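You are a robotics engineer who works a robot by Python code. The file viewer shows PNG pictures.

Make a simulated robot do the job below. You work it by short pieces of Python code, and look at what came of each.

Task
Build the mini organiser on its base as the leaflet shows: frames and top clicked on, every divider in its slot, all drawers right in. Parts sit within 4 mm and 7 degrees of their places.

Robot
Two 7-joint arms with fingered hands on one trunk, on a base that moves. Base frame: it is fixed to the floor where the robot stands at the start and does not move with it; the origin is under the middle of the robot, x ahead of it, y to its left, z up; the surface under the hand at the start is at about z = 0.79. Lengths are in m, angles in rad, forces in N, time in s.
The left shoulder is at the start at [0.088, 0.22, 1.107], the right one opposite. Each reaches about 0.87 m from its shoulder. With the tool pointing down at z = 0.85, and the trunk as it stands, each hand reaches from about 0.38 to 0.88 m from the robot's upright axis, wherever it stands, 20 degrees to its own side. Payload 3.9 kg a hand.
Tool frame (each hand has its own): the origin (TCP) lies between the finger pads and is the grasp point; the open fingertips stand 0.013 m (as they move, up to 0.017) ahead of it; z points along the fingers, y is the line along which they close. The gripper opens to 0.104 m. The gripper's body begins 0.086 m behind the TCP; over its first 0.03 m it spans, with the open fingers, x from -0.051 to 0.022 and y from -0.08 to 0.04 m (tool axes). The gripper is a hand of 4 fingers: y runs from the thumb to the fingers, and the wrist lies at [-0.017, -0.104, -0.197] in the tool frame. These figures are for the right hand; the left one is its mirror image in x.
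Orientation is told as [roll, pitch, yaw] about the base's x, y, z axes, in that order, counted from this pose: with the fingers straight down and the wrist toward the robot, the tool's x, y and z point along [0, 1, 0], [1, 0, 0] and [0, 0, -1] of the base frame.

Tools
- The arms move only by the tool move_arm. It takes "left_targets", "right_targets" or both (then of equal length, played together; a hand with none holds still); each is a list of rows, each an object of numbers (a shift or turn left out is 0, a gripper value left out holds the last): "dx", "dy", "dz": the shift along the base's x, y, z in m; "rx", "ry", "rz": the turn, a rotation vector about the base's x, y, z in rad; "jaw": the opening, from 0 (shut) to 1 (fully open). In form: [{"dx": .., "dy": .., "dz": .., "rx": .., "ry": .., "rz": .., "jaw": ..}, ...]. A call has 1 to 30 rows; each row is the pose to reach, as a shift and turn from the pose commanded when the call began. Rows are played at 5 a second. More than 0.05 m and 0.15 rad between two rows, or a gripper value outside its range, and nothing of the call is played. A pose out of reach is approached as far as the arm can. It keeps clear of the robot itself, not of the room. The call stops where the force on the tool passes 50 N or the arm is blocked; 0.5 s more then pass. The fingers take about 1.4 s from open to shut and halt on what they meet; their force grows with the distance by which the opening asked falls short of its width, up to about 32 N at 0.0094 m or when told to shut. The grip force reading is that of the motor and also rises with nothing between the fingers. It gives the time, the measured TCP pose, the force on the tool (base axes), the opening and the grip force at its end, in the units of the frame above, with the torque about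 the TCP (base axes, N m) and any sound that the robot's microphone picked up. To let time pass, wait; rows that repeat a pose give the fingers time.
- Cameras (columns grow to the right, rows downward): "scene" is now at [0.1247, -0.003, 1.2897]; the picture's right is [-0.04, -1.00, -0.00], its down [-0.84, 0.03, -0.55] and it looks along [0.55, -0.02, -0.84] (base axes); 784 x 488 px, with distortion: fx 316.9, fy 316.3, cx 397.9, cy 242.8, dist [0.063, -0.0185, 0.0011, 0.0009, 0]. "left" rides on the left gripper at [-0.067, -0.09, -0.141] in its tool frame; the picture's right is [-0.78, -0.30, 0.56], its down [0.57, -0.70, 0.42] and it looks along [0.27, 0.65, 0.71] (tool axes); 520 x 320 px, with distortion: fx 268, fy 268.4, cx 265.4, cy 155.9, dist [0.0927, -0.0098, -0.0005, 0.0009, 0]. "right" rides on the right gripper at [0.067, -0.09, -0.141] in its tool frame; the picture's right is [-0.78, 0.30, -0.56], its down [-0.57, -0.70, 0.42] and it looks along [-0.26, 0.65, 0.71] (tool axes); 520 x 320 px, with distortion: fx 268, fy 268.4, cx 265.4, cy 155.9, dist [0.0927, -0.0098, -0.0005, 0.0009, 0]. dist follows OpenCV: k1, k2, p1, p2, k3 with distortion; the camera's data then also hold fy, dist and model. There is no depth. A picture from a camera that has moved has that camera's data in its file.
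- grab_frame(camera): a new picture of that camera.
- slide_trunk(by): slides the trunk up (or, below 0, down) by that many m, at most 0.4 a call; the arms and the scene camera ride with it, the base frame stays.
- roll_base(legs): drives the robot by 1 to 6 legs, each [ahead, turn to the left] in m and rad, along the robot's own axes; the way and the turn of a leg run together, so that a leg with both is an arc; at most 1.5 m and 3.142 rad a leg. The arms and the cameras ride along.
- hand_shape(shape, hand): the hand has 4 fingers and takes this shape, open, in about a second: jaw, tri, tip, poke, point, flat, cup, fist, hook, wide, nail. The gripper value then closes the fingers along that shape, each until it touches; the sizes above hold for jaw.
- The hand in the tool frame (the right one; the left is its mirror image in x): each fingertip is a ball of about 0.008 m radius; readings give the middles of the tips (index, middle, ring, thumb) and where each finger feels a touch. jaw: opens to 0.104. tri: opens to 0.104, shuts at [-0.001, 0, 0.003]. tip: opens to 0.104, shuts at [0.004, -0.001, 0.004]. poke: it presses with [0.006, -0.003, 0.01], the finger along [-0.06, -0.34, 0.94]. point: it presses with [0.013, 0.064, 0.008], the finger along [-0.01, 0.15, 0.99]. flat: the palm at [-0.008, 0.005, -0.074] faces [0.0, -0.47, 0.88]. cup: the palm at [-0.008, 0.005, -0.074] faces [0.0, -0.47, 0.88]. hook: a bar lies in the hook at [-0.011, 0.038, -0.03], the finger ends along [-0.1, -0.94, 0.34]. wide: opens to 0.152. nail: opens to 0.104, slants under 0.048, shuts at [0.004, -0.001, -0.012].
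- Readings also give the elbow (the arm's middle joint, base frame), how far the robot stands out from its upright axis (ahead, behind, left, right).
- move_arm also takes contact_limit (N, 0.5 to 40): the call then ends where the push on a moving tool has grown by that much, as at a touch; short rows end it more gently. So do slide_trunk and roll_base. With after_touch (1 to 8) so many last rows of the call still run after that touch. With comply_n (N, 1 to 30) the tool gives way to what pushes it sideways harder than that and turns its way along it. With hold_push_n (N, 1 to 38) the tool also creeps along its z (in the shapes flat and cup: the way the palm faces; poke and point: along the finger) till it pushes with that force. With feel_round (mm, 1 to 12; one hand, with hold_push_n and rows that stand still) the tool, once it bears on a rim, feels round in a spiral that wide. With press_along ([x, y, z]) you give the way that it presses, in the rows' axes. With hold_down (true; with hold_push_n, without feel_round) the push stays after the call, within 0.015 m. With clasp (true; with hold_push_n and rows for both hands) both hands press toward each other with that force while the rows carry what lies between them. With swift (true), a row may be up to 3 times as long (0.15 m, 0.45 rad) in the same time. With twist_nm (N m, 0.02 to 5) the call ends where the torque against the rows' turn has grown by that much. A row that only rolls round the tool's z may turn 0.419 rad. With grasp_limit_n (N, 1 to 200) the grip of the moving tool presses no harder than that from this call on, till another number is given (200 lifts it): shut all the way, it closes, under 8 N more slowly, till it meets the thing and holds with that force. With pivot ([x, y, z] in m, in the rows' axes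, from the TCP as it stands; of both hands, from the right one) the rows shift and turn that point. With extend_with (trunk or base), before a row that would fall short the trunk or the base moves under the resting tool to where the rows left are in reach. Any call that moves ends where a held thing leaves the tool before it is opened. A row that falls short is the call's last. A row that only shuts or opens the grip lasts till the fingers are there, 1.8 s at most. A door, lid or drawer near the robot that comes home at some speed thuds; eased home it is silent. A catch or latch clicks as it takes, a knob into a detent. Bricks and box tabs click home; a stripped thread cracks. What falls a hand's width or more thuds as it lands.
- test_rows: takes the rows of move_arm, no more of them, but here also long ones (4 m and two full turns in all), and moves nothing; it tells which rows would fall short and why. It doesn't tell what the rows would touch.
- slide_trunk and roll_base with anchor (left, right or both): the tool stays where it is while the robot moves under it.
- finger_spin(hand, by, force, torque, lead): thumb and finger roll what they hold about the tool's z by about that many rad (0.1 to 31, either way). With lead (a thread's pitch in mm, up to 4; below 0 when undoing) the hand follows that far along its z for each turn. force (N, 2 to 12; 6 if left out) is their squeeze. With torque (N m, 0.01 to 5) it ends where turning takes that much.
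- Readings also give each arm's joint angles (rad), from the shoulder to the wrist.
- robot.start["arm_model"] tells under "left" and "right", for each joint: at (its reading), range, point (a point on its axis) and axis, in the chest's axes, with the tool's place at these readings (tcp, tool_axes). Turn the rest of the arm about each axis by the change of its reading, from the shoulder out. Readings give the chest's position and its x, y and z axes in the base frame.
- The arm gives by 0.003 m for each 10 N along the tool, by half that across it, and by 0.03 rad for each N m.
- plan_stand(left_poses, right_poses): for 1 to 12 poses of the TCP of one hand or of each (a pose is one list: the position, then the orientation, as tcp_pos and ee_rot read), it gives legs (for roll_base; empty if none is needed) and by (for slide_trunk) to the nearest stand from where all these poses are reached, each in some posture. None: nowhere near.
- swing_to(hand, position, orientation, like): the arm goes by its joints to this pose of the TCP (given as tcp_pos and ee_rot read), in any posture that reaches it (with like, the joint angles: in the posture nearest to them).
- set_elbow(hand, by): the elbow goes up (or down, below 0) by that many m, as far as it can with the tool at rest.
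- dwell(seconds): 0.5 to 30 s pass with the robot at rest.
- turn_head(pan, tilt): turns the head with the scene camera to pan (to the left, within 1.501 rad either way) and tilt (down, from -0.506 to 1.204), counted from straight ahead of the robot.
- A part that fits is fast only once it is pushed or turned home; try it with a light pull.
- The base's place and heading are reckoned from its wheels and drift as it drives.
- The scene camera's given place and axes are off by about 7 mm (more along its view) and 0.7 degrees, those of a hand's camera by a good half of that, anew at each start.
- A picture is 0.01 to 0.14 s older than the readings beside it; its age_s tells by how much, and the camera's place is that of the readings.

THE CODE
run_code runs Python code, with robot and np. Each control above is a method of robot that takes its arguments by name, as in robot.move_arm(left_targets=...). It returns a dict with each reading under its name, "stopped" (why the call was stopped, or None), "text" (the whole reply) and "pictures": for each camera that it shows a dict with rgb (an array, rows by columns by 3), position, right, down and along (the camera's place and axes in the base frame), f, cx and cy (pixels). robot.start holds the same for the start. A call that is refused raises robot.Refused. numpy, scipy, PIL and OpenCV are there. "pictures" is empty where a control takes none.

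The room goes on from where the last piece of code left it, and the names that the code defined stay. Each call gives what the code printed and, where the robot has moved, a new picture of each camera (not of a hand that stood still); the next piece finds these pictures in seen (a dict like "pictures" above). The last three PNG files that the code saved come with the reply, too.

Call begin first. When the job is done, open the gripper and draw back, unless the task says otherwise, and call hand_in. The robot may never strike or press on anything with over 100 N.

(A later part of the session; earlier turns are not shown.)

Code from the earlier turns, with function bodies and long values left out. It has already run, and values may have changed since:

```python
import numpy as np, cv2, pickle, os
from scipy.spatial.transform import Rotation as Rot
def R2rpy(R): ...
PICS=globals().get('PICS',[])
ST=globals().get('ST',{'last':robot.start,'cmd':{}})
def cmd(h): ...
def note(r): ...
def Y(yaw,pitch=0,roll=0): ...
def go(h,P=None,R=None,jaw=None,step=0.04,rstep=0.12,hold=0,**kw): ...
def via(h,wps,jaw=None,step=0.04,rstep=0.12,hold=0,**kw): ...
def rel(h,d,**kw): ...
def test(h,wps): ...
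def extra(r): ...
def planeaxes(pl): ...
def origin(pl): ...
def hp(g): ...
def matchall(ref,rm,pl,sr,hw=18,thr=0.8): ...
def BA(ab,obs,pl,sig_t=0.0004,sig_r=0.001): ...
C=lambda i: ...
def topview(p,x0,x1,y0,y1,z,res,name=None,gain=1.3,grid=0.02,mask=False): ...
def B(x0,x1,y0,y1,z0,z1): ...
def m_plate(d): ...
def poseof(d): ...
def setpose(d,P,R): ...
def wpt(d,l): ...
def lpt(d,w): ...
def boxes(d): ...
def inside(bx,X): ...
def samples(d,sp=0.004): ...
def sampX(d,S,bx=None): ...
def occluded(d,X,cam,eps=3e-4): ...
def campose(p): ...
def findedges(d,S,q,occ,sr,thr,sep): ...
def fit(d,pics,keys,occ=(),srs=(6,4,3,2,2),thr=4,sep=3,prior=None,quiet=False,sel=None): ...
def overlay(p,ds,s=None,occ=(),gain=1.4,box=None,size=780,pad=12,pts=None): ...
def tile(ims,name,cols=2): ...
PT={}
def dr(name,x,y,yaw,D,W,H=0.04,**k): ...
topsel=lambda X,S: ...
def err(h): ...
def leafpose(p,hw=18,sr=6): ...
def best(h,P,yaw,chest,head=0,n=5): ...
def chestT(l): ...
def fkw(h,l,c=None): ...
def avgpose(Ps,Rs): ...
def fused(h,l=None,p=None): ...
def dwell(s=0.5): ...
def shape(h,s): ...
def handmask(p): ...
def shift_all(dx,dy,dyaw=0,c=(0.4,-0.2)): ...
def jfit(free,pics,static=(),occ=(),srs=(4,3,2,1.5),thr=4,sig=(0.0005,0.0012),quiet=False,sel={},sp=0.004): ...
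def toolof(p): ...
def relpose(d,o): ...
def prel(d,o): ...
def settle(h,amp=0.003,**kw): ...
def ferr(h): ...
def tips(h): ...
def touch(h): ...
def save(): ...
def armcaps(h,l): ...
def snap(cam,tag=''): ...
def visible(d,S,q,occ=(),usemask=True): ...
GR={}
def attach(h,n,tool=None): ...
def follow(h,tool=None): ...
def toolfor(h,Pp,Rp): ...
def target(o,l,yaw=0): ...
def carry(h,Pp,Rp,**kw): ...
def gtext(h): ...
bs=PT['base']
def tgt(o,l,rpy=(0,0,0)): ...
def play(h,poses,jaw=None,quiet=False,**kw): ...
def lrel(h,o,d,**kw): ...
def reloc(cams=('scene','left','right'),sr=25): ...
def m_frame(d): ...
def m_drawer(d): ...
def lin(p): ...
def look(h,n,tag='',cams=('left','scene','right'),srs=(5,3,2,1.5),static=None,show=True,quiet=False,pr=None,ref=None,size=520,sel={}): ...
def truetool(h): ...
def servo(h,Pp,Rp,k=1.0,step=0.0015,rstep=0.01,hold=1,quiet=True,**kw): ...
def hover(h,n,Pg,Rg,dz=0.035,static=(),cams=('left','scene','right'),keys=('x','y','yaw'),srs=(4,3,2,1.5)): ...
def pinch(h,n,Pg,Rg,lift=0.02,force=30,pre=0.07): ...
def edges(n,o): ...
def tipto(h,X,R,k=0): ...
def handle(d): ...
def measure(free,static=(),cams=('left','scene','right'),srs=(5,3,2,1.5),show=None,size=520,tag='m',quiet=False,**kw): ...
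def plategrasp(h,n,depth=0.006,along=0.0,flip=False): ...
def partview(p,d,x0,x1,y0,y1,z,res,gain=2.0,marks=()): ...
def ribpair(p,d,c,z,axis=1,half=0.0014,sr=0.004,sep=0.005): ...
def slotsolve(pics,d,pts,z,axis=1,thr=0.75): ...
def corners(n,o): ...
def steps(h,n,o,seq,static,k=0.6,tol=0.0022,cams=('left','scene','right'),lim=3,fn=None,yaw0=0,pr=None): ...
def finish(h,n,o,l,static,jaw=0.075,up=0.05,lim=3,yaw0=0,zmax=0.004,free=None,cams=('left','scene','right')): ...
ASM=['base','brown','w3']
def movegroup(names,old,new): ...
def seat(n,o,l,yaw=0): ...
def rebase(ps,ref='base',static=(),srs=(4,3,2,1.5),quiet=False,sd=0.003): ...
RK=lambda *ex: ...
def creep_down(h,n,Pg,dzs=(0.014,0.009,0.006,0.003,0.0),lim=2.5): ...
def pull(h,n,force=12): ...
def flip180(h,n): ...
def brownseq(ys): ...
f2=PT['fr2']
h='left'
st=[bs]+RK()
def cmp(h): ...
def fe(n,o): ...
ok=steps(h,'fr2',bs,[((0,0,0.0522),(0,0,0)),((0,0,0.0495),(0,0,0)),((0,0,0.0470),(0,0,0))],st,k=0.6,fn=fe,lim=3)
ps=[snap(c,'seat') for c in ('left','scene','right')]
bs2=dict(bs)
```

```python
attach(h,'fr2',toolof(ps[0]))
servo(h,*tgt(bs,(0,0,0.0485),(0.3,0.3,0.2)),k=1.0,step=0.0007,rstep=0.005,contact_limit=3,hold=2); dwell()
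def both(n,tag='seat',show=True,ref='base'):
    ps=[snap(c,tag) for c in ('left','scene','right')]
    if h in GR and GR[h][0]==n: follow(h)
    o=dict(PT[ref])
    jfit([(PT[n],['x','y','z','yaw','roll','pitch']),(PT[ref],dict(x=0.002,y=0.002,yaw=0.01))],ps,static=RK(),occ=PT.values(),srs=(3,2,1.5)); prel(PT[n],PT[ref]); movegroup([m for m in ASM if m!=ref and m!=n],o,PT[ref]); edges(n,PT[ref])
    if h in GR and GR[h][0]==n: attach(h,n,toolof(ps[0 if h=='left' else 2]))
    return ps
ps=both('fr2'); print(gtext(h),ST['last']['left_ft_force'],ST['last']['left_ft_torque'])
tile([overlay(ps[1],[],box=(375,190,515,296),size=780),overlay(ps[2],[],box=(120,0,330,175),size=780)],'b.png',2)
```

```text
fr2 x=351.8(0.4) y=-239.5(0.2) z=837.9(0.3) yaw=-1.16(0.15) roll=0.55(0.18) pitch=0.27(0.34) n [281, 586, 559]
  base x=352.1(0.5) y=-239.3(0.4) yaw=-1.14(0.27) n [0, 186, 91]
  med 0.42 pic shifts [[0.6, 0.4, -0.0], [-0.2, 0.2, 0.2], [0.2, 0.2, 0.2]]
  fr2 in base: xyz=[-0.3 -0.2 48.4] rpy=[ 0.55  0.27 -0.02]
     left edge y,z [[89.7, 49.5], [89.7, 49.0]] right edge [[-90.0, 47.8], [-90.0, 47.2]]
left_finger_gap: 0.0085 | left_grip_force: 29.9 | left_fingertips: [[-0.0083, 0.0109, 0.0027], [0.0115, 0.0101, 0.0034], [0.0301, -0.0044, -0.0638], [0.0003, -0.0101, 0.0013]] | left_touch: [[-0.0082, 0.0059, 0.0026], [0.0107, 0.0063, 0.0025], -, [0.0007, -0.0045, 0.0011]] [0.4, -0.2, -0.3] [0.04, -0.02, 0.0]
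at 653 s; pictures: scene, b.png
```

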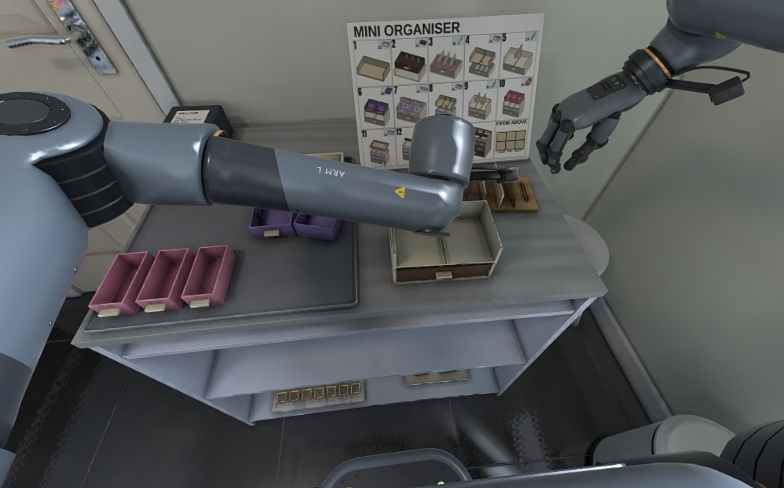

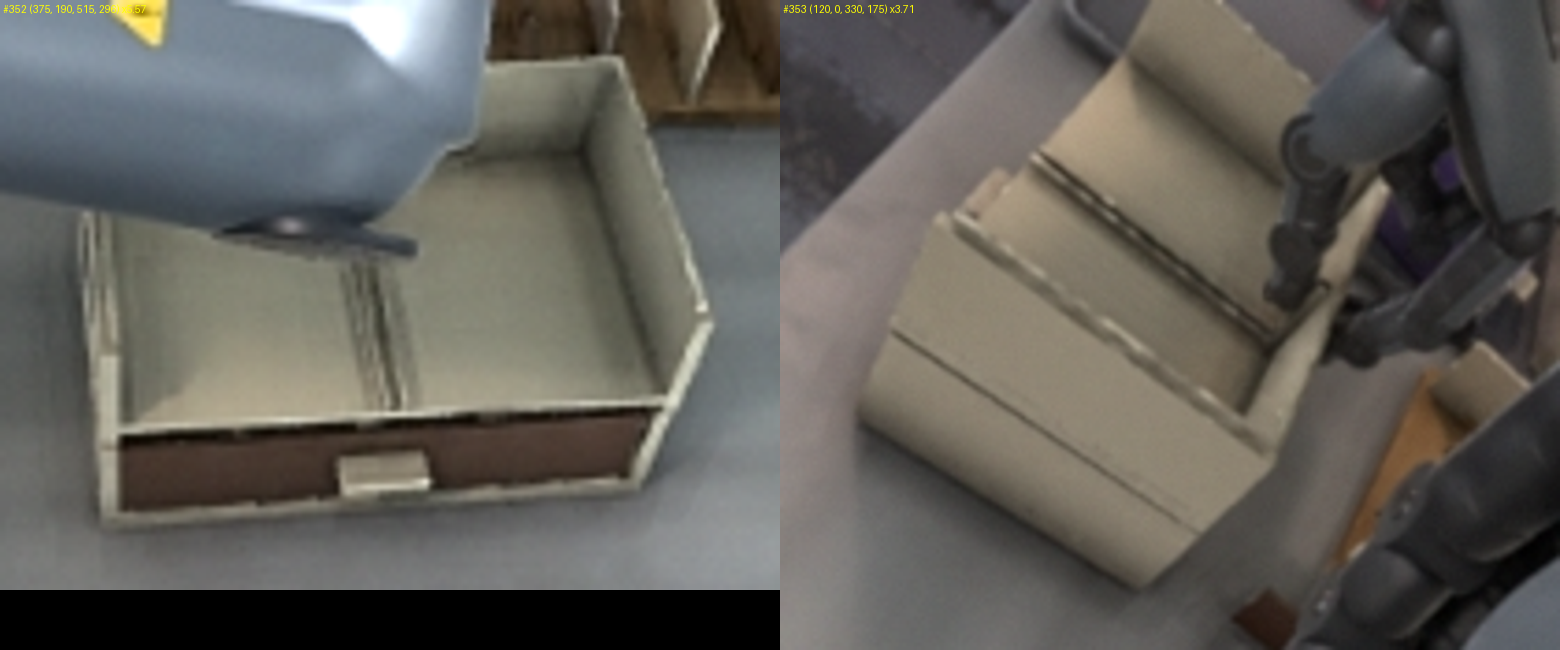

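```python
r=rel(h,(0,0,-0.004),step=0.001,contact_limit=8,hold=2); print(extra(r)); print(gtext(h))
ps=both('fr2'); print(ST['last']['left_ft_force'],ST['last']['left_ft_torque'])
tile([overlay(ps[1],[],box=(375,190,515,296),size=780),overlay(ps[2],[],box=(120,0,330,175),size=780)],'b.png',2)
```

```text
left t=655 P=[ 0.402  -0.2386  0.8692] rpy=[-1.9  1.5 -4. ] err=[ 1.6 -0.4  1.1] rerr=[ 0.2 -0.2  0. ] F=[0.7, -0.6, 3.4] T=[0.08, -0.07, 0.0] gap=0.0089 grip=29.8

left_finger_gap: 0.0089 | left_grip_force: 29.8 | left_fingertips: [[-0.0083, 0.0109, 0.0027], [0.0115, 0.0101, 0.0034], [0.0301, -0.0044, -0.0638], [0.0003, -0.0101, 0.0013]] | left_touch: [[-0.0073, 0.0057, 0.0025], [0.011, 0.0049, 0.0031], -, [-0.0001, -0.0041, 0.0019]]
  fr2 x=351.7(0.4) y=-239.5(0.2) z=835.5(0.3) yaw=-1.07(0.15) roll=0.82(0.20) pitch=1.14(0.39) n [297, 553, 525]
  base x=352.0(0.5) y=-240.1(0.4) yaw=-1.14(0.28) n [0, 158, 49]
  med 0.41 pic shifts [[0.6, 0.0, -0.6], [0.1, 0.1, 0.1], [0.0, 0.4, 0.2]]
  fr2 in base: xyz=[-0.2  0.6 46. ] rpy=[0.82 1.14 0.07]
     left edge y,z [[90.4, 48.4], [90.5, 46.2]] right edge [[-89.3, 45.8], [-89.2, 43.6]]
[0.7, -0.6, 3.4] [0.08, -0.07, 0.0]
at 655 s; pictures: scene, b.png
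```

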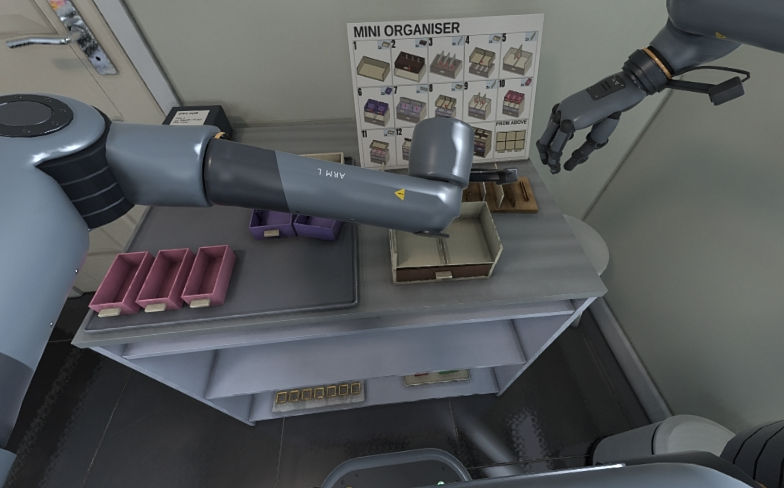

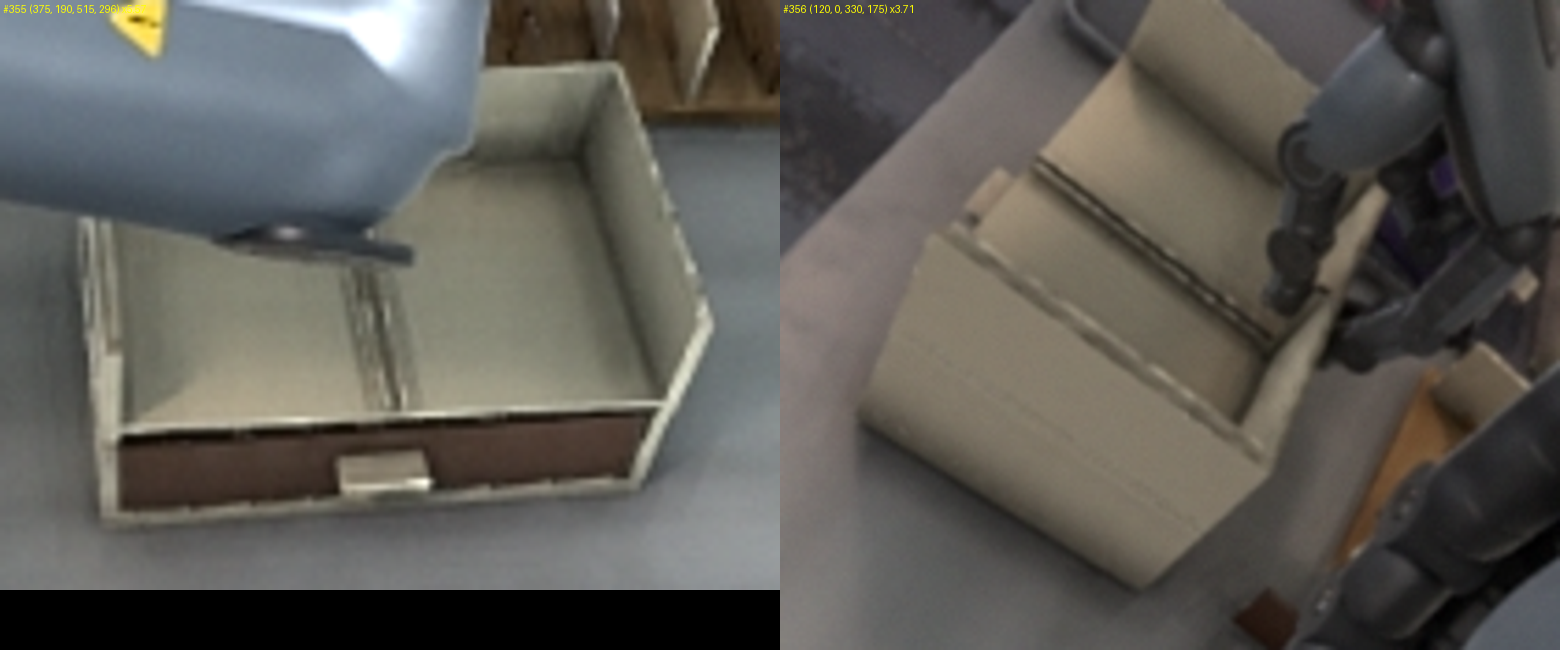

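```python
r=rel(h,(0,0,0.001),jaw=0.17,hold=2); print(extra(r)); GR.pop(h); print(gtext(h))
rel(h,(0,0,0.024),step=0.003,contact_limit=3,quiet=True); rel(h,(0,0,0.02),step=0.01,hold=1); dwell()
ps=both('fr2')
tile([overlay(ps[1],[],box=(375,190,515,296),size=780),overlay(ps[2],[],box=(120,0,330,175),size=780)],'b.png',2)
```

```text
left t=656 P=[ 0.4025 -0.2394  0.8668] rpy=[-1.9  1.8 -4.1] err=[ 2.1 -1.2 -2.3] rerr=[ 0.2  0.1 -0.1] F=[0.1, 1.3, -0.8] T=[-0.01, -0.03, 0.0] gap=0.0188 grip=0.0

left_finger_gap: 0.0188 | left_grip_force: 0.0 | left_fingertips: [[-0.0083, 0.0146, 0.0029], [0.0109, 0.0152, 0.0034], [0.0301, -0.0044, -0.0638], [0.0, -0.0141, 0.0015]]
left t=658 P=[ 0.4025 -0.238   0.9111] rpy=[-1.9  1.7 -4.1] err=[ 2.1  0.2 -2. ] rerr=[ 0.2  0.  -0. ] F=[0.3, -0.2, 0.1] T=[0.0, -0.03, 0.02] gap=0.0185 grip=0.0
  fr2 x=351.4(0.4) y=-240.5(0.2) z=835.8(0.4) yaw=-1.25(0.15) roll=1.28(0.20) pitch=0.73(0.38) n [336, 756, 575]
  base x=352.1(0.5) y=-240.4(0.4) yaw=-1.36(0.29) n [0, 187, 48]
  med 0.4 pic shifts [[0.5, -0.1, -0.5], [0.0, 0.1, 0.1], [-0.3, 0.1, 0.1]]
  fr2 in base: xyz=[-0.7 -0.1 46.3] rpy=[1.28 0.73 0.12]
     left edge y,z [[89.6, 49.0], [89.8, 47.6]] right edge [[-90.1, 45.0], [-89.9, 43.6]]
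at 659 s; pictures: scene, left, b.png
```

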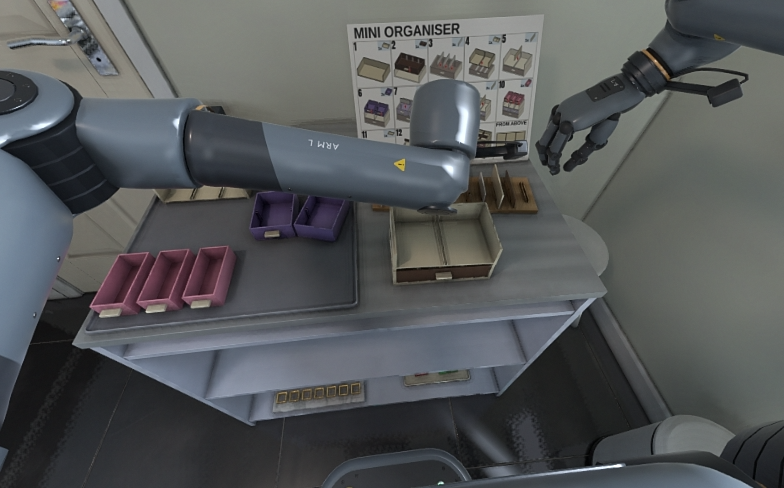

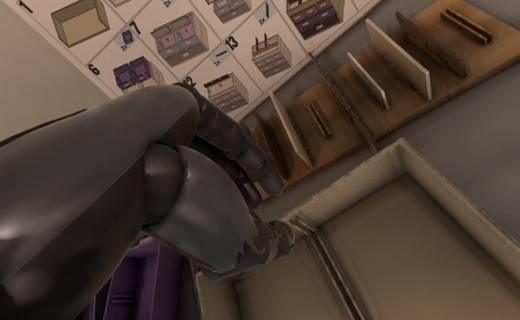

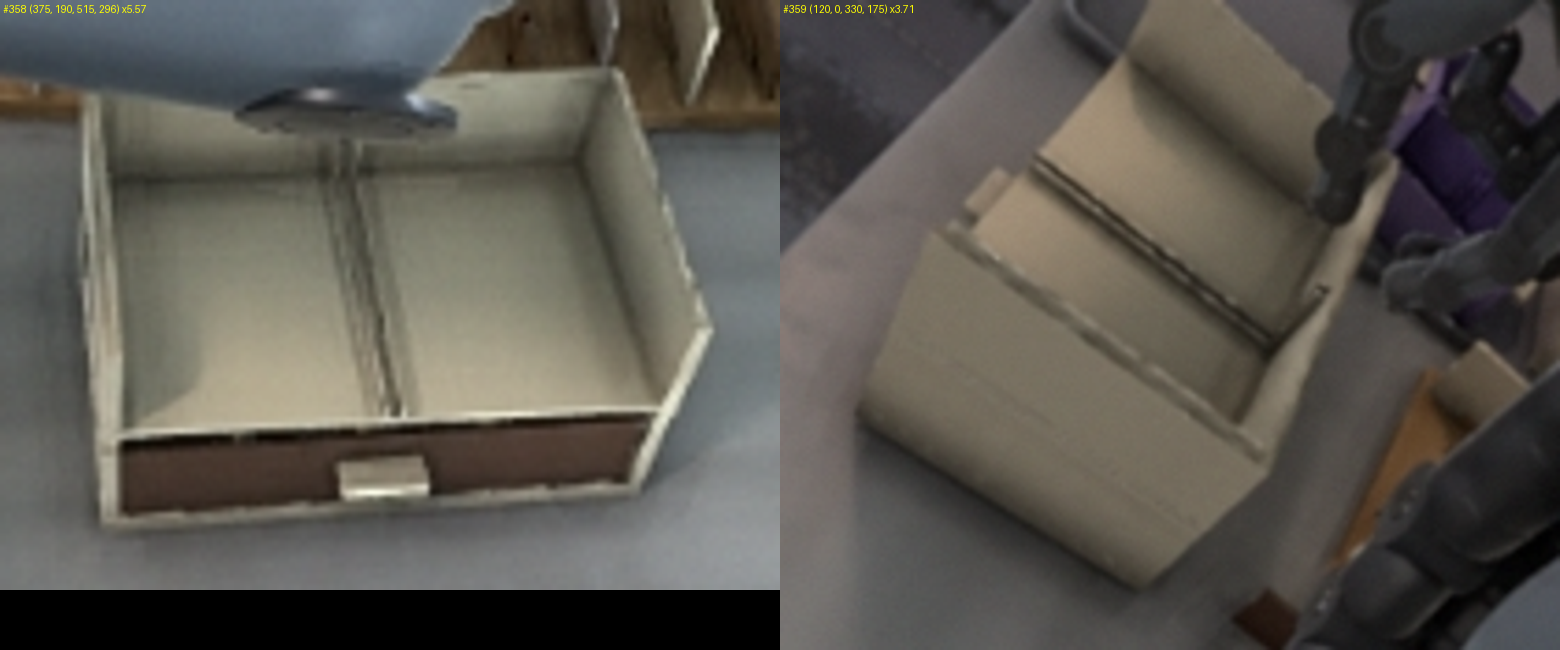

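```python
seat('fr2',bs,(0,0,0.0462))
rel(h,(0,0,0.01),jaw=0,hold=2,grasp_limit_n=12,quiet=True)
Pp=wpt(f2,(-0.012,0.018,0.0055))
Rp_=Y(np.degrees(bs['yaw']))
go(h,np.r_[Pp[:2],cmd(h)[0][2]],Rp_,step=0.01,quiet=True)
r=go(h,Pp+[0,0,0.018],step=0.006,contact_limit=3,hold=1)
print((lpt(f2,tips(h))*1000).round(1))
if not r['stopped']:
    r=go(h,Pp+[0,0,0.004],step=0.002,contact_limit=3,hold=1); print(r['text'][-700:])
print((lpt(f2,tips(h))*1000).round(1))
```

```text
left t=665 P=[ 0.3414 -0.2243  0.858 ] rpy=[ 0.6 -0.2 -1.4] err=[ 0.8 -2.2 -1.2] rerr=[ 0.6 -0.2 -0. ] F=[0.8, -1.0, 0.1] T=[-0.02, -0.01, -0.01] gap=0.0003 grip=12.1
[[ -7.5   8.   18. ]
 [-10.2  26.6  19.4]
 [-16.4  45.5  86.4]
 [-15.4  16.5  20.4]]
  STOP stopped in row 3 (left hand): the force on the tool changed by as much as was asked; the comman
left t=666 P=[ 0.3417 -0.2252  0.8573] rpy=[ 0.6 -0.2 -1.3] err=[ 1.1 -3.1 -0.2] rerr=[ 0.6 -0.2  0. ] F=[0.4, -0.1, -0.4] T=[0.01, -0.01, 0.01] gap=0.0003 grip=12.0
8], [-0.0304, -0.0066, -0.0546], [0.0002, -0.0133, 0.0031]]
right_joint angles: [1.649, 1.58, -1.621, 1.604, 2.494, -1.267, -1.281]
right_elbow: [0.0707, -0.5901, 1.201]
left joints allow a turn about the tool's z of: [4.363, -1.396]
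trunk travel left (down, up): [-0.543, 0.397]
robot x, y, heading: [-0.1321, -0.1213, 0.008]
stands out: [0.591, 0.243, 0.324, 0.543]
chest position: [-0.1317, -0.1209, 1.0895]
chest axes: [[1.0, 0.0074, -0.0001], [-0.0074, 1.0, 0.0003], [0.0001, -0.0003, 1.0]]
head pan, tilt: [-0.101, 0.901]
heard: snap
stopped in row 3 (left hand): the force on the tool changed by as much as was asked; the commanded pose now lies on the row's line, as far along as the tool got
[[ -7.1   7.6  17.6]
 [ -9.8  26.2  19. ]
 [-16.1  45.1  85.9]
 [-15.   16.1  20. ]]
at 666 s; pictures: scene, left
```

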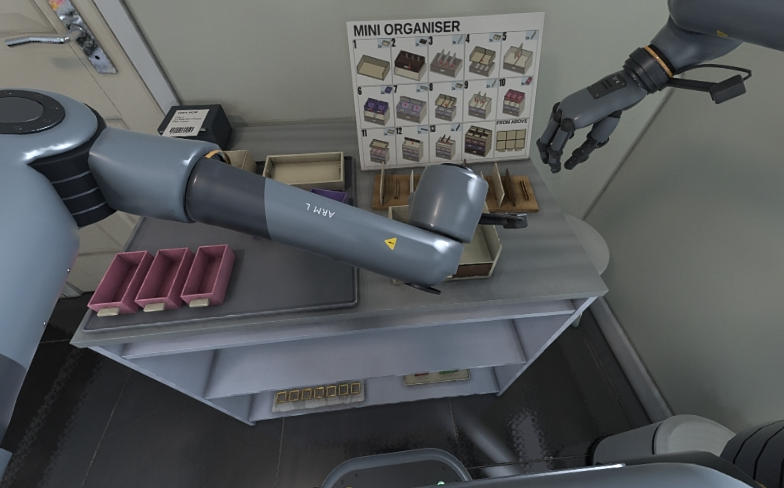

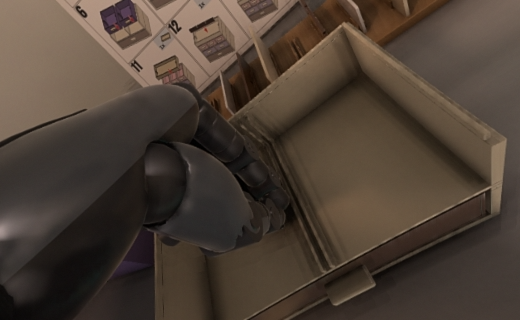

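```python
_note0=globals().get('_note0',note); HEARD=globals().get('HEARD',[])
def note(r):
    for l in r['text'].split('\n'):
        if l.startswith('heard'): print('  >>>',l); HEARD.append((r.get('clock'),l))
    return _note0(r)
print(repr(extra(r)))
r=rel(h,(0,0,-0.010),step=0.001,contact_limit=15,hold=1); print(gtext(h)); print((lpt(f2,tips(h))*1000).round(1))
rel(h,(0,0,0.012),step=0.003,quiet=True); rel(h,(0,0,0.06),step=0.015,hold=1); dwell()
ps=both('fr2')
tile([overlay(p,[f2,bs],occ=PT.values(),size=520) for p in ps],'a.png',3)
```

```text
"heard: snap | stopped in row 3 (left hand): the force on the tool changed by as much as was asked; the commanded pose now lies on the row's line, as far along as the tool got"
  STOP stopped in row 11 (left hand): the force on the tool changed by as much as was asked; the comma
left t=669 P=[ 0.3428 -0.2239  0.8556] rpy=[ 0.1 -0.7 -1.4] err=[ 2.2 -1.8 -0.6] rerr=[ 0.1 -0.7 -0. ] F=[-1.2, 0.9, 2.7] T=[-0.01, 0.0, -0.02] gap=0.0003 grip=12.4
left_finger_gap: 0.0003 | left_grip_force: 12.4 | left_fingertips: [[-0.0079, 0.004, 0.0041], [0.0107, 0.0013, 0.0029], [0.0302, -0.0047, -0.0639], [0.0006, -0.0039, 0.0018]]
[[ -5.6   8.5  16.5]
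 [ -8.3  27.1  17.6]
 [-15.2  46.5  84.4]
 [-13.5  17.   18.7]]
left t=671 P=[ 0.343  -0.2244  0.9281] rpy=[ 0.1 -0.7 -1.4] err=[ 2.4 -2.3 -0.1] rerr=[ 0.1 -0.7 -0. ] F=[0.0, 0.3, 0.6] T=[-0.01, -0.01, 0.01] gap=0.0003 grip=12.0
  fr2 x=351.6(0.4) y=-240.6(0.2) z=836.6(0.4) yaw=-1.04(0.12) roll=0.32(0.18) pitch=0.14(0.32) n [565, 442, 625]
  base x=352.1(0.4) y=-240.9(0.3) yaw=-1.21(0.21) n [70, 151, 54]
  med 0.45 pic shifts [[0.5, 0.2, 0.1], [0.0, 0.3, 0.1], [-0.2, 0.2, -0.2]]
  fr2 in base: xyz=[-0.5  0.3 47.1] rpy=[0.32 0.14 0.17]
     left edge y,z [[90.0, 47.7], [90.3, 47.5]] right edge [[-89.7, 46.7], [-89.4, 46.5]]
at 671 s; pictures: scene, left, a.png
```

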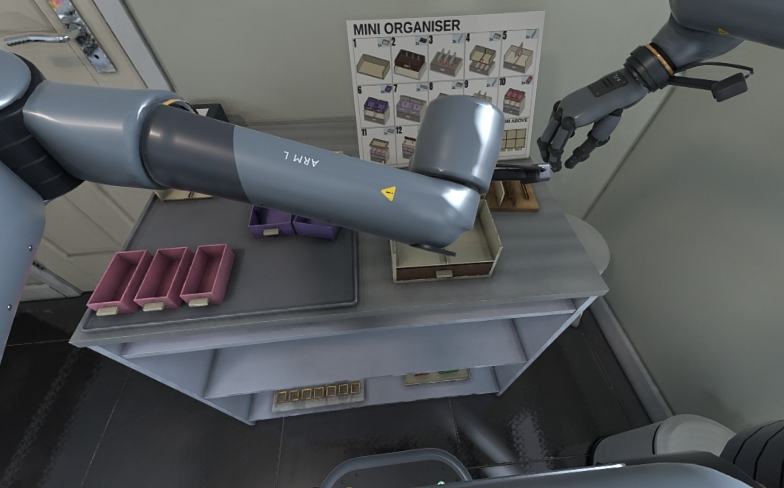

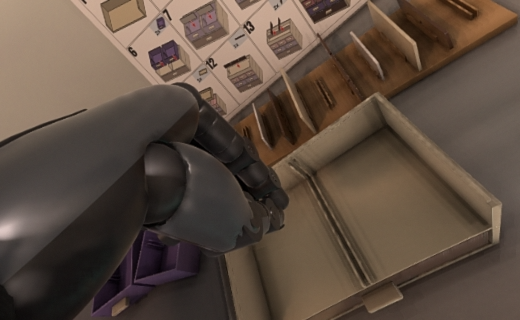

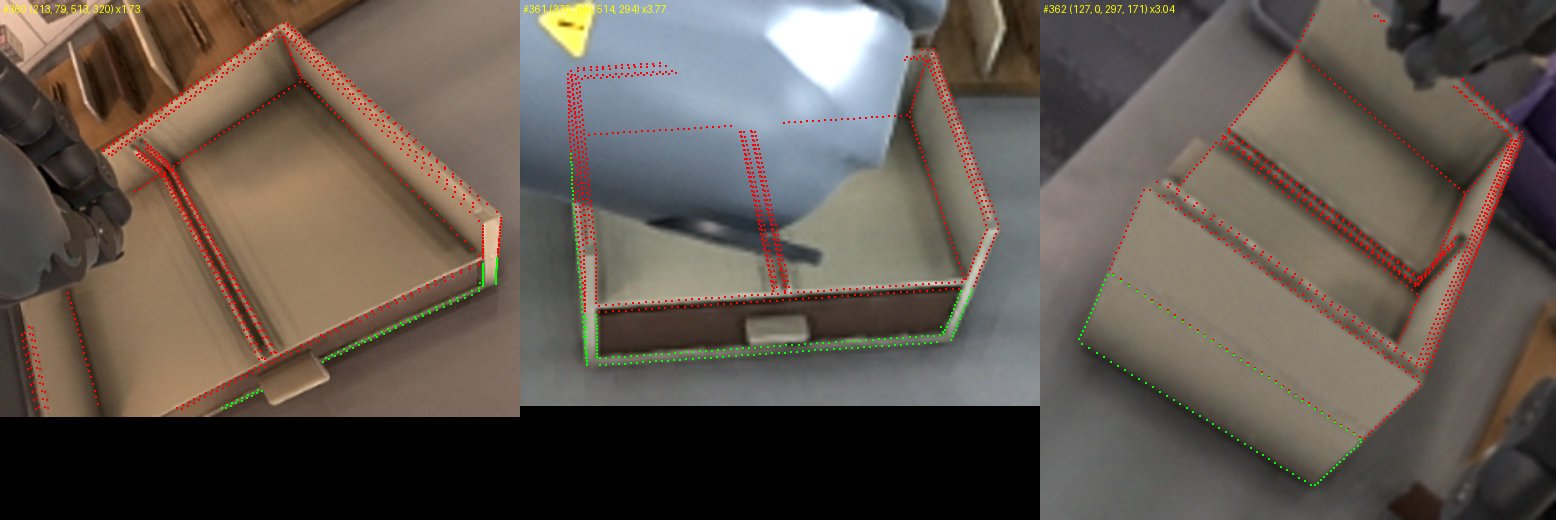

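```python
seat('fr2',bs,(0,0,0.0465)); ASM.append('fr2') if 'fr2' not in ASM else None; save()
wp=[(np.array([0.36,-0.2,1.01]),Y(0)),(np.array([0.385,-0.08,1.01]),Y(-75)),(np.array([0.385,-0.09,0.965]),Y(-75))]
t=test('left',wp); print(t[:200])
if t.startswith('every'):
    via('left',wp,step=0.02,rstep=0.07,hold=1)
h='right'; Pg,Rg=plategrasp(h,'b3'); print(Pg, R2rpy(Rg), cmd(h)[0])
t=test(h,[(Pg+[0,0,0.1],Rg),(Pg,Rg)]); print(t[:200])
if t.startswith('every'):
    go(h,Pg+[0,0,0.1],Rg,jaw=0.09,step=0.02,rstep=0.06,quiet=True)
    ps=hover(h,'b3',Pg,Rg,dz=0.03,static=RK('b3')+[f2,bs],keys=dict(x=0.002,y=0.001,yaw=0.005,roll=0.03))
```

```text
every row is in reach
left fingertips at the last pose, as now bent (base frame): [[0.381, -0.097, 0.96], [0.398, -0.091, 0.961], [0.414, -0.078, 1.028], [0.387, -0.087, 0.962]]
left t=677 P=[ 0.3892 -0.0933  0.9632] rpy=[  0.2  -0.9 -74.9] err=[ 4.2 -3.3 -1.8] rerr=[-0.8 -0.4  0.1] F=[0.0, -0.2, 0.3] T=[0.0, 0.03, -0.04] gap=0.0003 grip=12.2
[ 0.5124 -0.4013  0.836 ] [0.    0.    1.446] [ 0.41 -0.45  0.95]
every row is in reach
right fingertips at the last pose, as now bent (base frame): [[0.508, -0.388, 0.831], [0.527, -0.391, 0.831], [0.543, -0.412, 0.89], [0.513, -0.414, 0.832]]
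ferr [ 1.73 -0.21 -0.63  0.02 -0.08  0.09]
  b3 x=512.7(0.4) y=-401.1(0.4) yaw=-7.16(0.25) roll=-0.38(0.66) n [66, 75, 62]
  med 0.43 pic shifts [[0.1, -0.0, 0.3], [0.1, 0.2, 0.1], [0.1, 0.5, 0.4]]
tips in part [[-6.6, 12.3, 61.9], [11.7, 12.6, 62.0], [31.7, -7.5, 120.5], [1.7, -14.3, 63.0]]
at 683 s; pictures: scene, right, left, a.png
```

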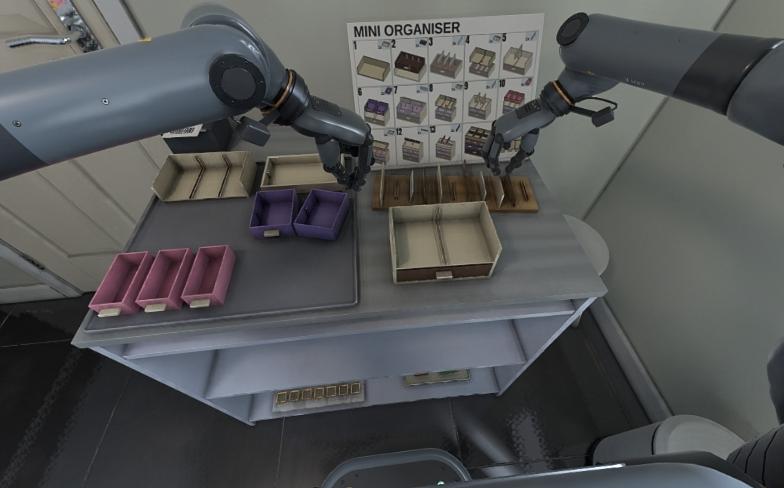

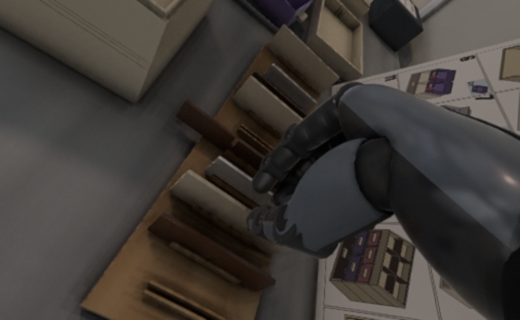

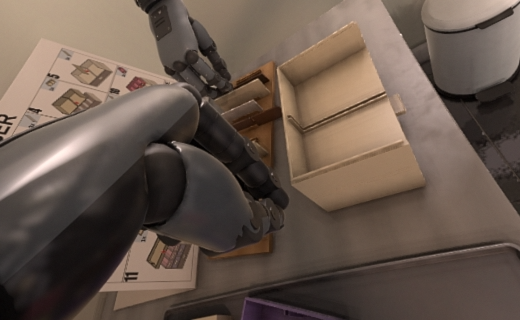

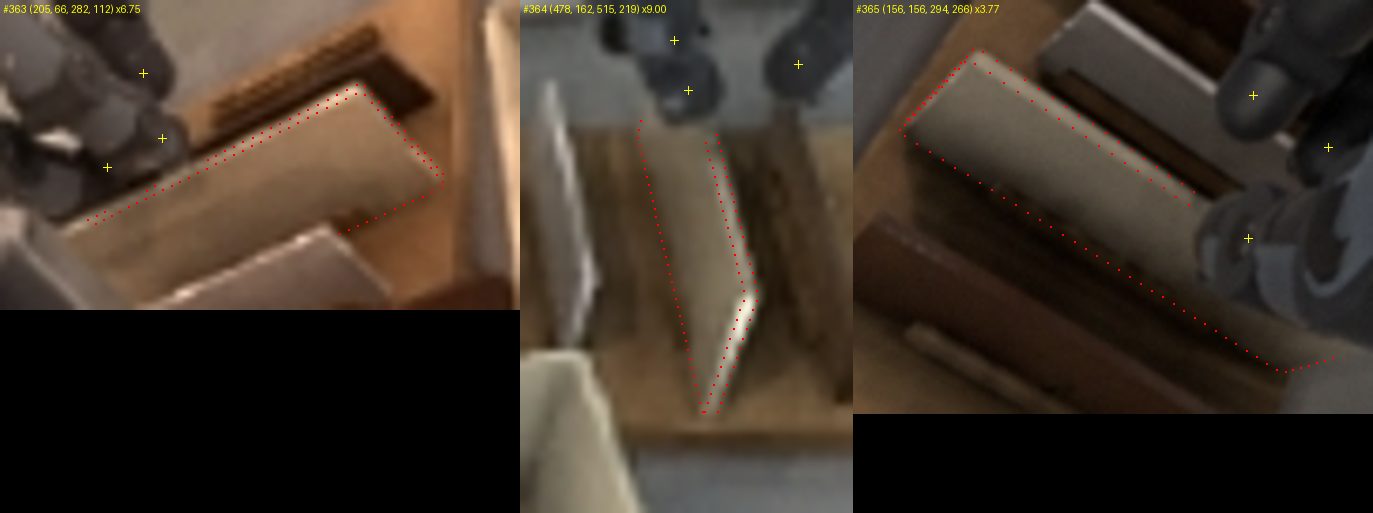

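```python
Pg,Rg=plategrasp(h,'b3',depth=0.007); Pg=Pg+[0,0.0008,0]
if creep_down(h,'b3',Pg):
    if pull(h,'b3'):
        ps=look(h,'b3',static=RK('b3')+[f2,bs],ref=f2)
```

```text
0.014 idx [-6.7 13.9 45.2] mid [11.6 14.2 45.4] thumb [  1.6 -12.7  46.3] [0.5, 0.2, -0.2] []
0.009 idx [-7.  14.1 39.6] mid [11.3 14.3 39.8] thumb [  1.4 -12.5  40.7] [-0.4, 0.0, 0.7] []
0.006 idx [-6.4 14.3 37.8] mid [11.9 14.5 37.9] thumb [  1.9 -12.3  38.9] [-0.4, -0.3, -0.2] []
0.003 idx [-6.2 13.3 34.6] mid [12.1 13.5 34.7] thumb [  2.2 -13.3  35.7] [-0.7, -0.1, 0.2] []
0.0 idx [-6.3 13.8 31.4] mid [12.  14.  31.6] thumb [  2.  -12.9  32.5] [-0.4, -0.5, 0.1] []
right_finger_gap: 0.0 | right_grip_force: 12.2 | right_fingertips: [[0.007, 0.0059, 0.0034], [-0.01, 0.0065, 0.0026], [-0.0298, -0.0076, -0.0627], [0.0002, -0.0085, 0.002]] | right_touch: [[0.0072, 0.001, 0.0037], [-0.0104, 0.0003, 0.0032], -, [-0.0005, -0.002, 0.0027]]
right t=693 P=[ 0.5141 -0.3997  0.8848] rpy=[-0.1 -0.1 82.9] err=[ 1.3  0.4 -0.2] rerr=[ 0.  -0.1  0.1] F=[-0.4, -0.4, 0.2] T=[-0.01, -0.04, -0.02] gap=0.0 grip=12.3
right_finger_gap: 0.0 | right_grip_force: 12.3 | right_fingertips: [[0.007, 0.0059, 0.0034], [-0.01, 0.0065, 0.0026], [-0.0301, -0.0047, -0.0641], [0.0002, -0.0085, 0.002]] | right_touch: [[0.007, 0.0006, 0.0045], [-0.0113, 0.0014, 0.003], -, [-0.0003, -0.0026, 0.0031]]
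  b3 x=512.6(0.4) y=-402.4(0.4) z=849.8(0.6) yaw=-7.26(0.57) roll=-3.63(0.66) pitch=-0.43(0.83) n [58, 55, 53]
  med 0.43 pic shifts [[0.1, -0.0, 0.3], [0.0, 0.2, 0.1], [-0.1, 0.3, 0.3]]
  b3 in fr2: xyz=[ 163.9 -158.1   13.8] rpy=[-3.63 -0.43 -6.05]
at 693 s; pictures: scene, right, a.png
```

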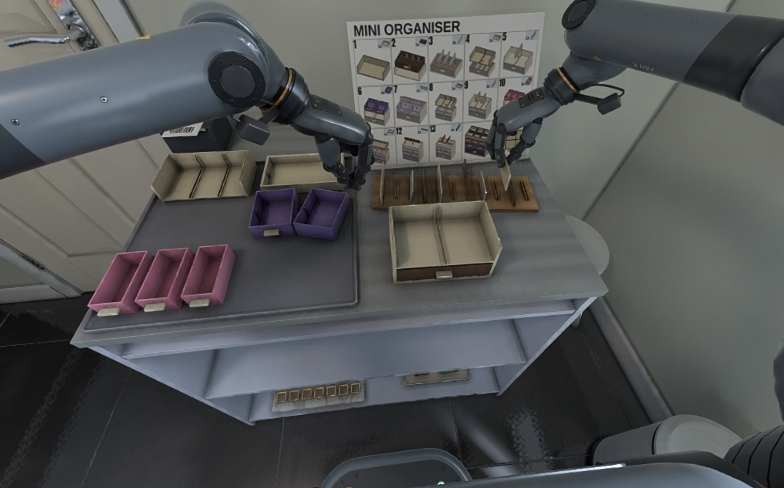

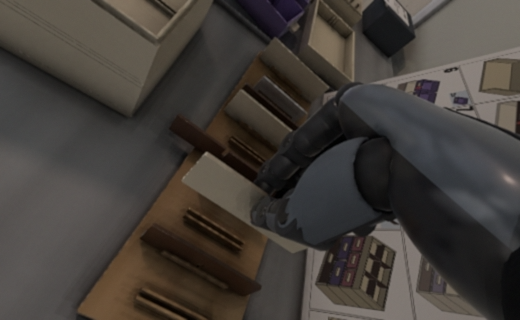

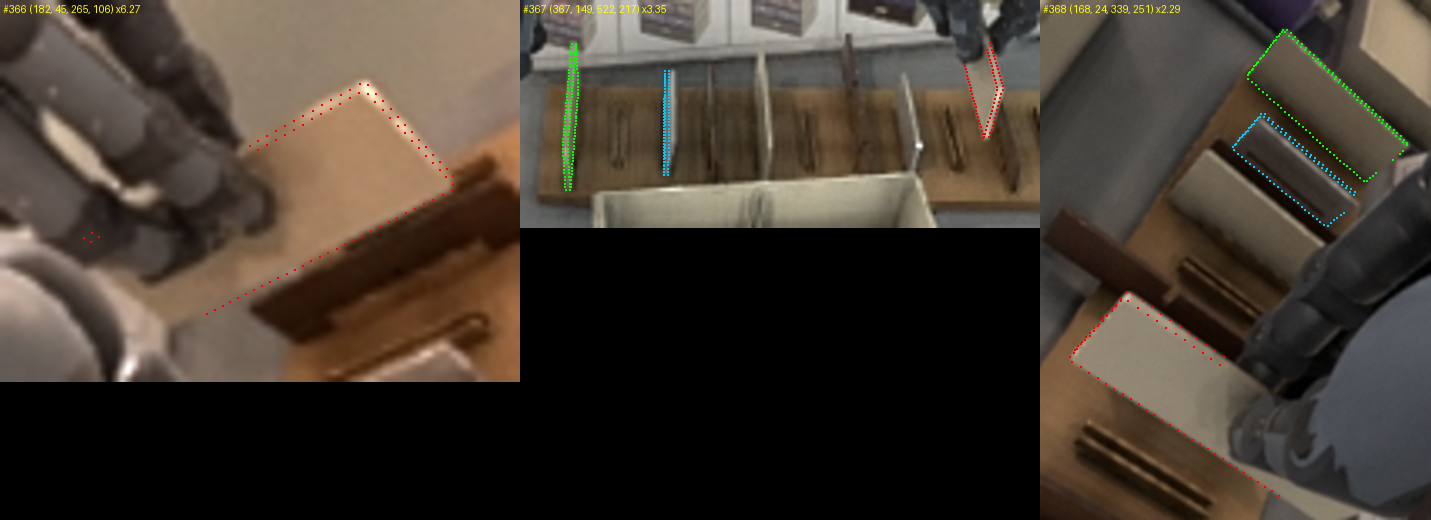

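```python
jfit([(PT['s1'],dict(x=0.002,y=0.001,roll=0.15))],[p for p in PICS if p['id'] in (363,364,365,366,367,368)] if isinstance(PICS,list) else ps,static=RK('b3','s1')+[f2,bs],occ=PT.values(),srs=(4,3,2,1.5))
d=PT['b3']
P1=np.array([d['x'],d['y'],0.91]); Pt,Rt=tgt(f2,(-0.003,0,0.065),(0,3,0))
wps=[toolfor(h,P1,poseof(d)[1]),toolfor(h,Pt+[0,0,0.01],Rt),toolfor(h,Pt,Rt)]
t=test(h,wps); print(t[:100])
if t.startswith('every'):
    via(h,wps,step=0.02,rstep=0.05,hold=1); settle(h,0.002); dwell()
    st=[f2,bs]+RK('b3','s1')
    ps=look(h,'b3',static=st,ref=f2); corners('b3',f2)
    tile([partview(p,f2,-0.06,0.06,-0.02,0.02,0.0085,0.0002,marks=[(x,0) for x in(-0.055,-0.03,0,0.03,0.046)]) for p in ps]+[partview(p,f2,0.03,0.06,-0.02,0.02,0.040,0.0002,marks=[(0.048,0)]) for p in ps],'b.png',6)
```

```text
s1 x=537.0(0.7) y=-210.6(0.5) roll=6.79(1.18) n [0, 74, 46, 0, 75, 49]
  med 0.45 pic shifts [[0.1, -0.0, 0.3], [0.0, 0.1, 0.1], [0.0, 0.4, 0.4], [0.1, -0.0, 0.3], [0.0, 0.2, 0.1], [-0.2, 0.3, 0.4]]
every row is in reach
right fingertips at the last pose, as now bent (base frame): [[0.347, -0.234, 
right t=697 P=[ 0.3562 -0.2395  0.9339] rpy=[ 3.1 -3.7 88.9] err=[ 3.8  1.  -2.1] rerr=[ 0.1 -0.2  0. ] F=[0.0, 0.0, -0.3] T=[0.03, 0.0, -0.04] gap=0.0 grip=12.2
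  b3 x=350.8(0.3) y=-242.0(0.3) z=900.8(0.4) yaw=-0.98(0.43) roll=0.07(0.56) pitch=3.17(0.49) n [72, 61, 52]
  med 0.48 pic shifts [[-0.0, -0.0, 0.2], [0.0, 0.2, 0.1], [0.1, 0.1, 0.1]]
  b3 in fr2: xyz=[-1.3 -1.1 64.8] rpy=[0.07 3.17 0.23]
     bottom corners [[-53.2, -1.3, 67.7], [50.6, -0.9, 61.9]]
at 700 s; pictures: scene, right, a.png, b.png
```

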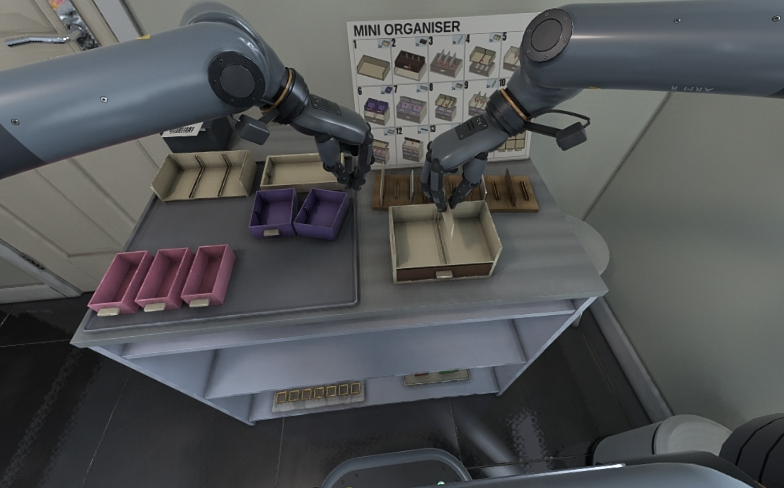

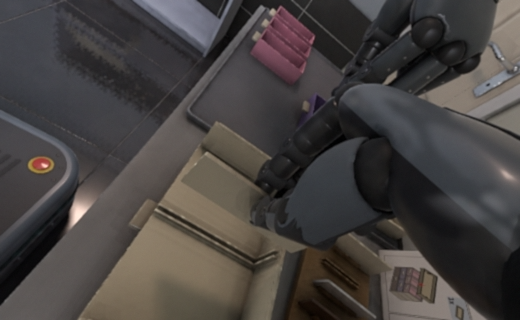

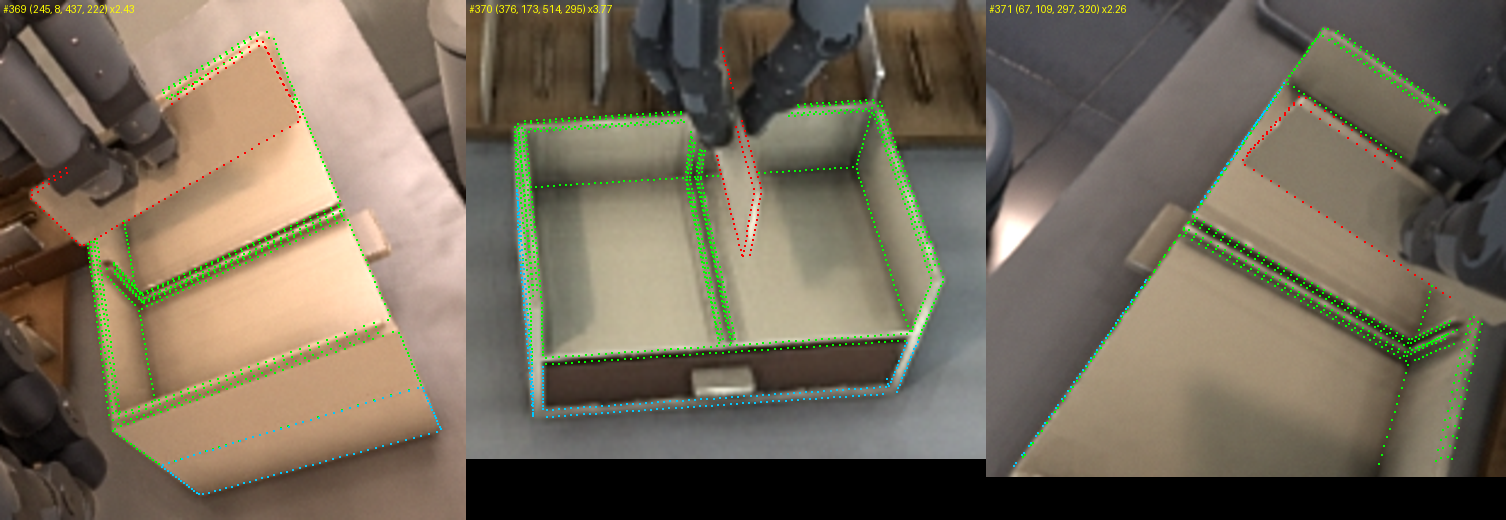

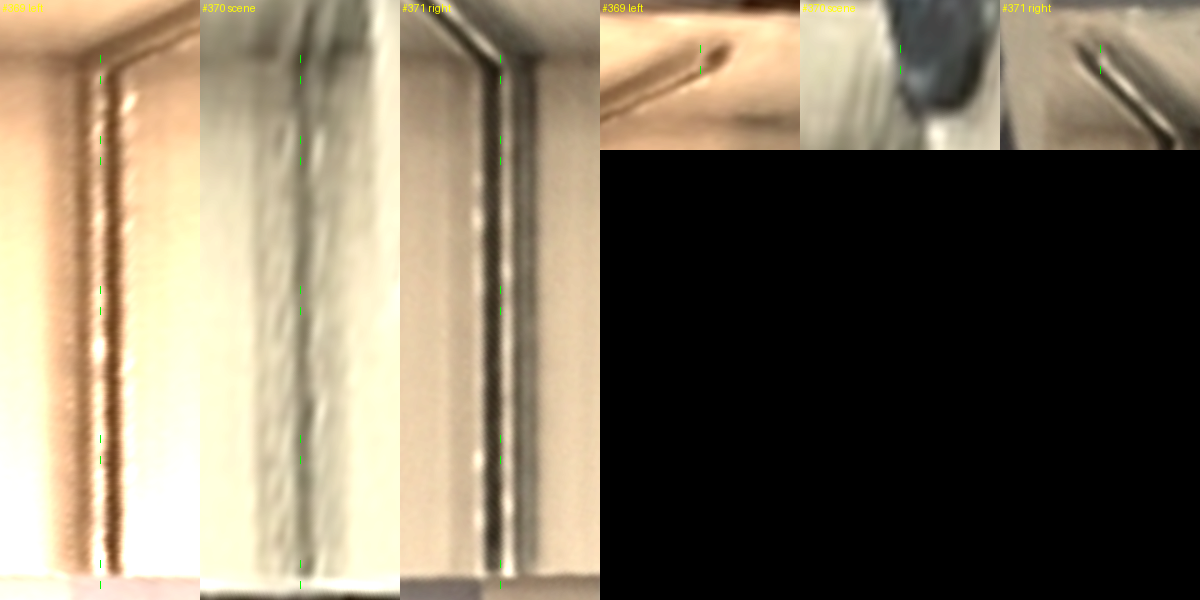

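```python
x=slotsolve(ps,f2,[(x,0) for x in(-0.048,-0.035,-0.02,0,0.02,0.035)],0.011,thr=0.5)
tile([partview(p,f2,-0.06,0.06,-0.02,0.02,0.0112,0.0002,gain=1.5,marks=[(x,0) for x in(-0.055,-0.03,0,0.03,0.046)]) for p in ps]+[partview(p,f2,0.03,0.06,-0.02,0.02,z,0.0001,gain=1.5,marks=[(0.048,0)]) for z in(0.044,) for p in (ps[0],ps[2])],'b.png',5)
```

```text
[[369.     -0.035   0.     -0.4     0.548  -0.853]
 [369.     -0.02    0.     -0.4     0.564  -0.853]
 [369.      0.      0.     -0.4     0.502  -0.853]
 [369.      0.02    0.     -0.2     0.51   -0.853]
 [369.      0.035   0.     -0.3     0.6    -0.853]
 [371.     -0.048   0.      0.15    0.542   0.471]
 [371.     -0.035   0.      0.35    0.579   0.471]
 [371.     -0.02    0.      0.35    0.562   0.471]
 [371.      0.      0.      0.4     0.571   0.471]
 [371.      0.02    0.      0.45    0.573   0.471]
 [371.      0.035   0.      0.55    0.525   0.471]]
offset mm 0.14  dz mm 0.56  yaw mrad 3.2 res [ 0.1  0.  -0.1  0.1 -0.1 -0.1  0.1  0.  -0.  -0.   0. ]
at 700 s; pictures: b.png
```

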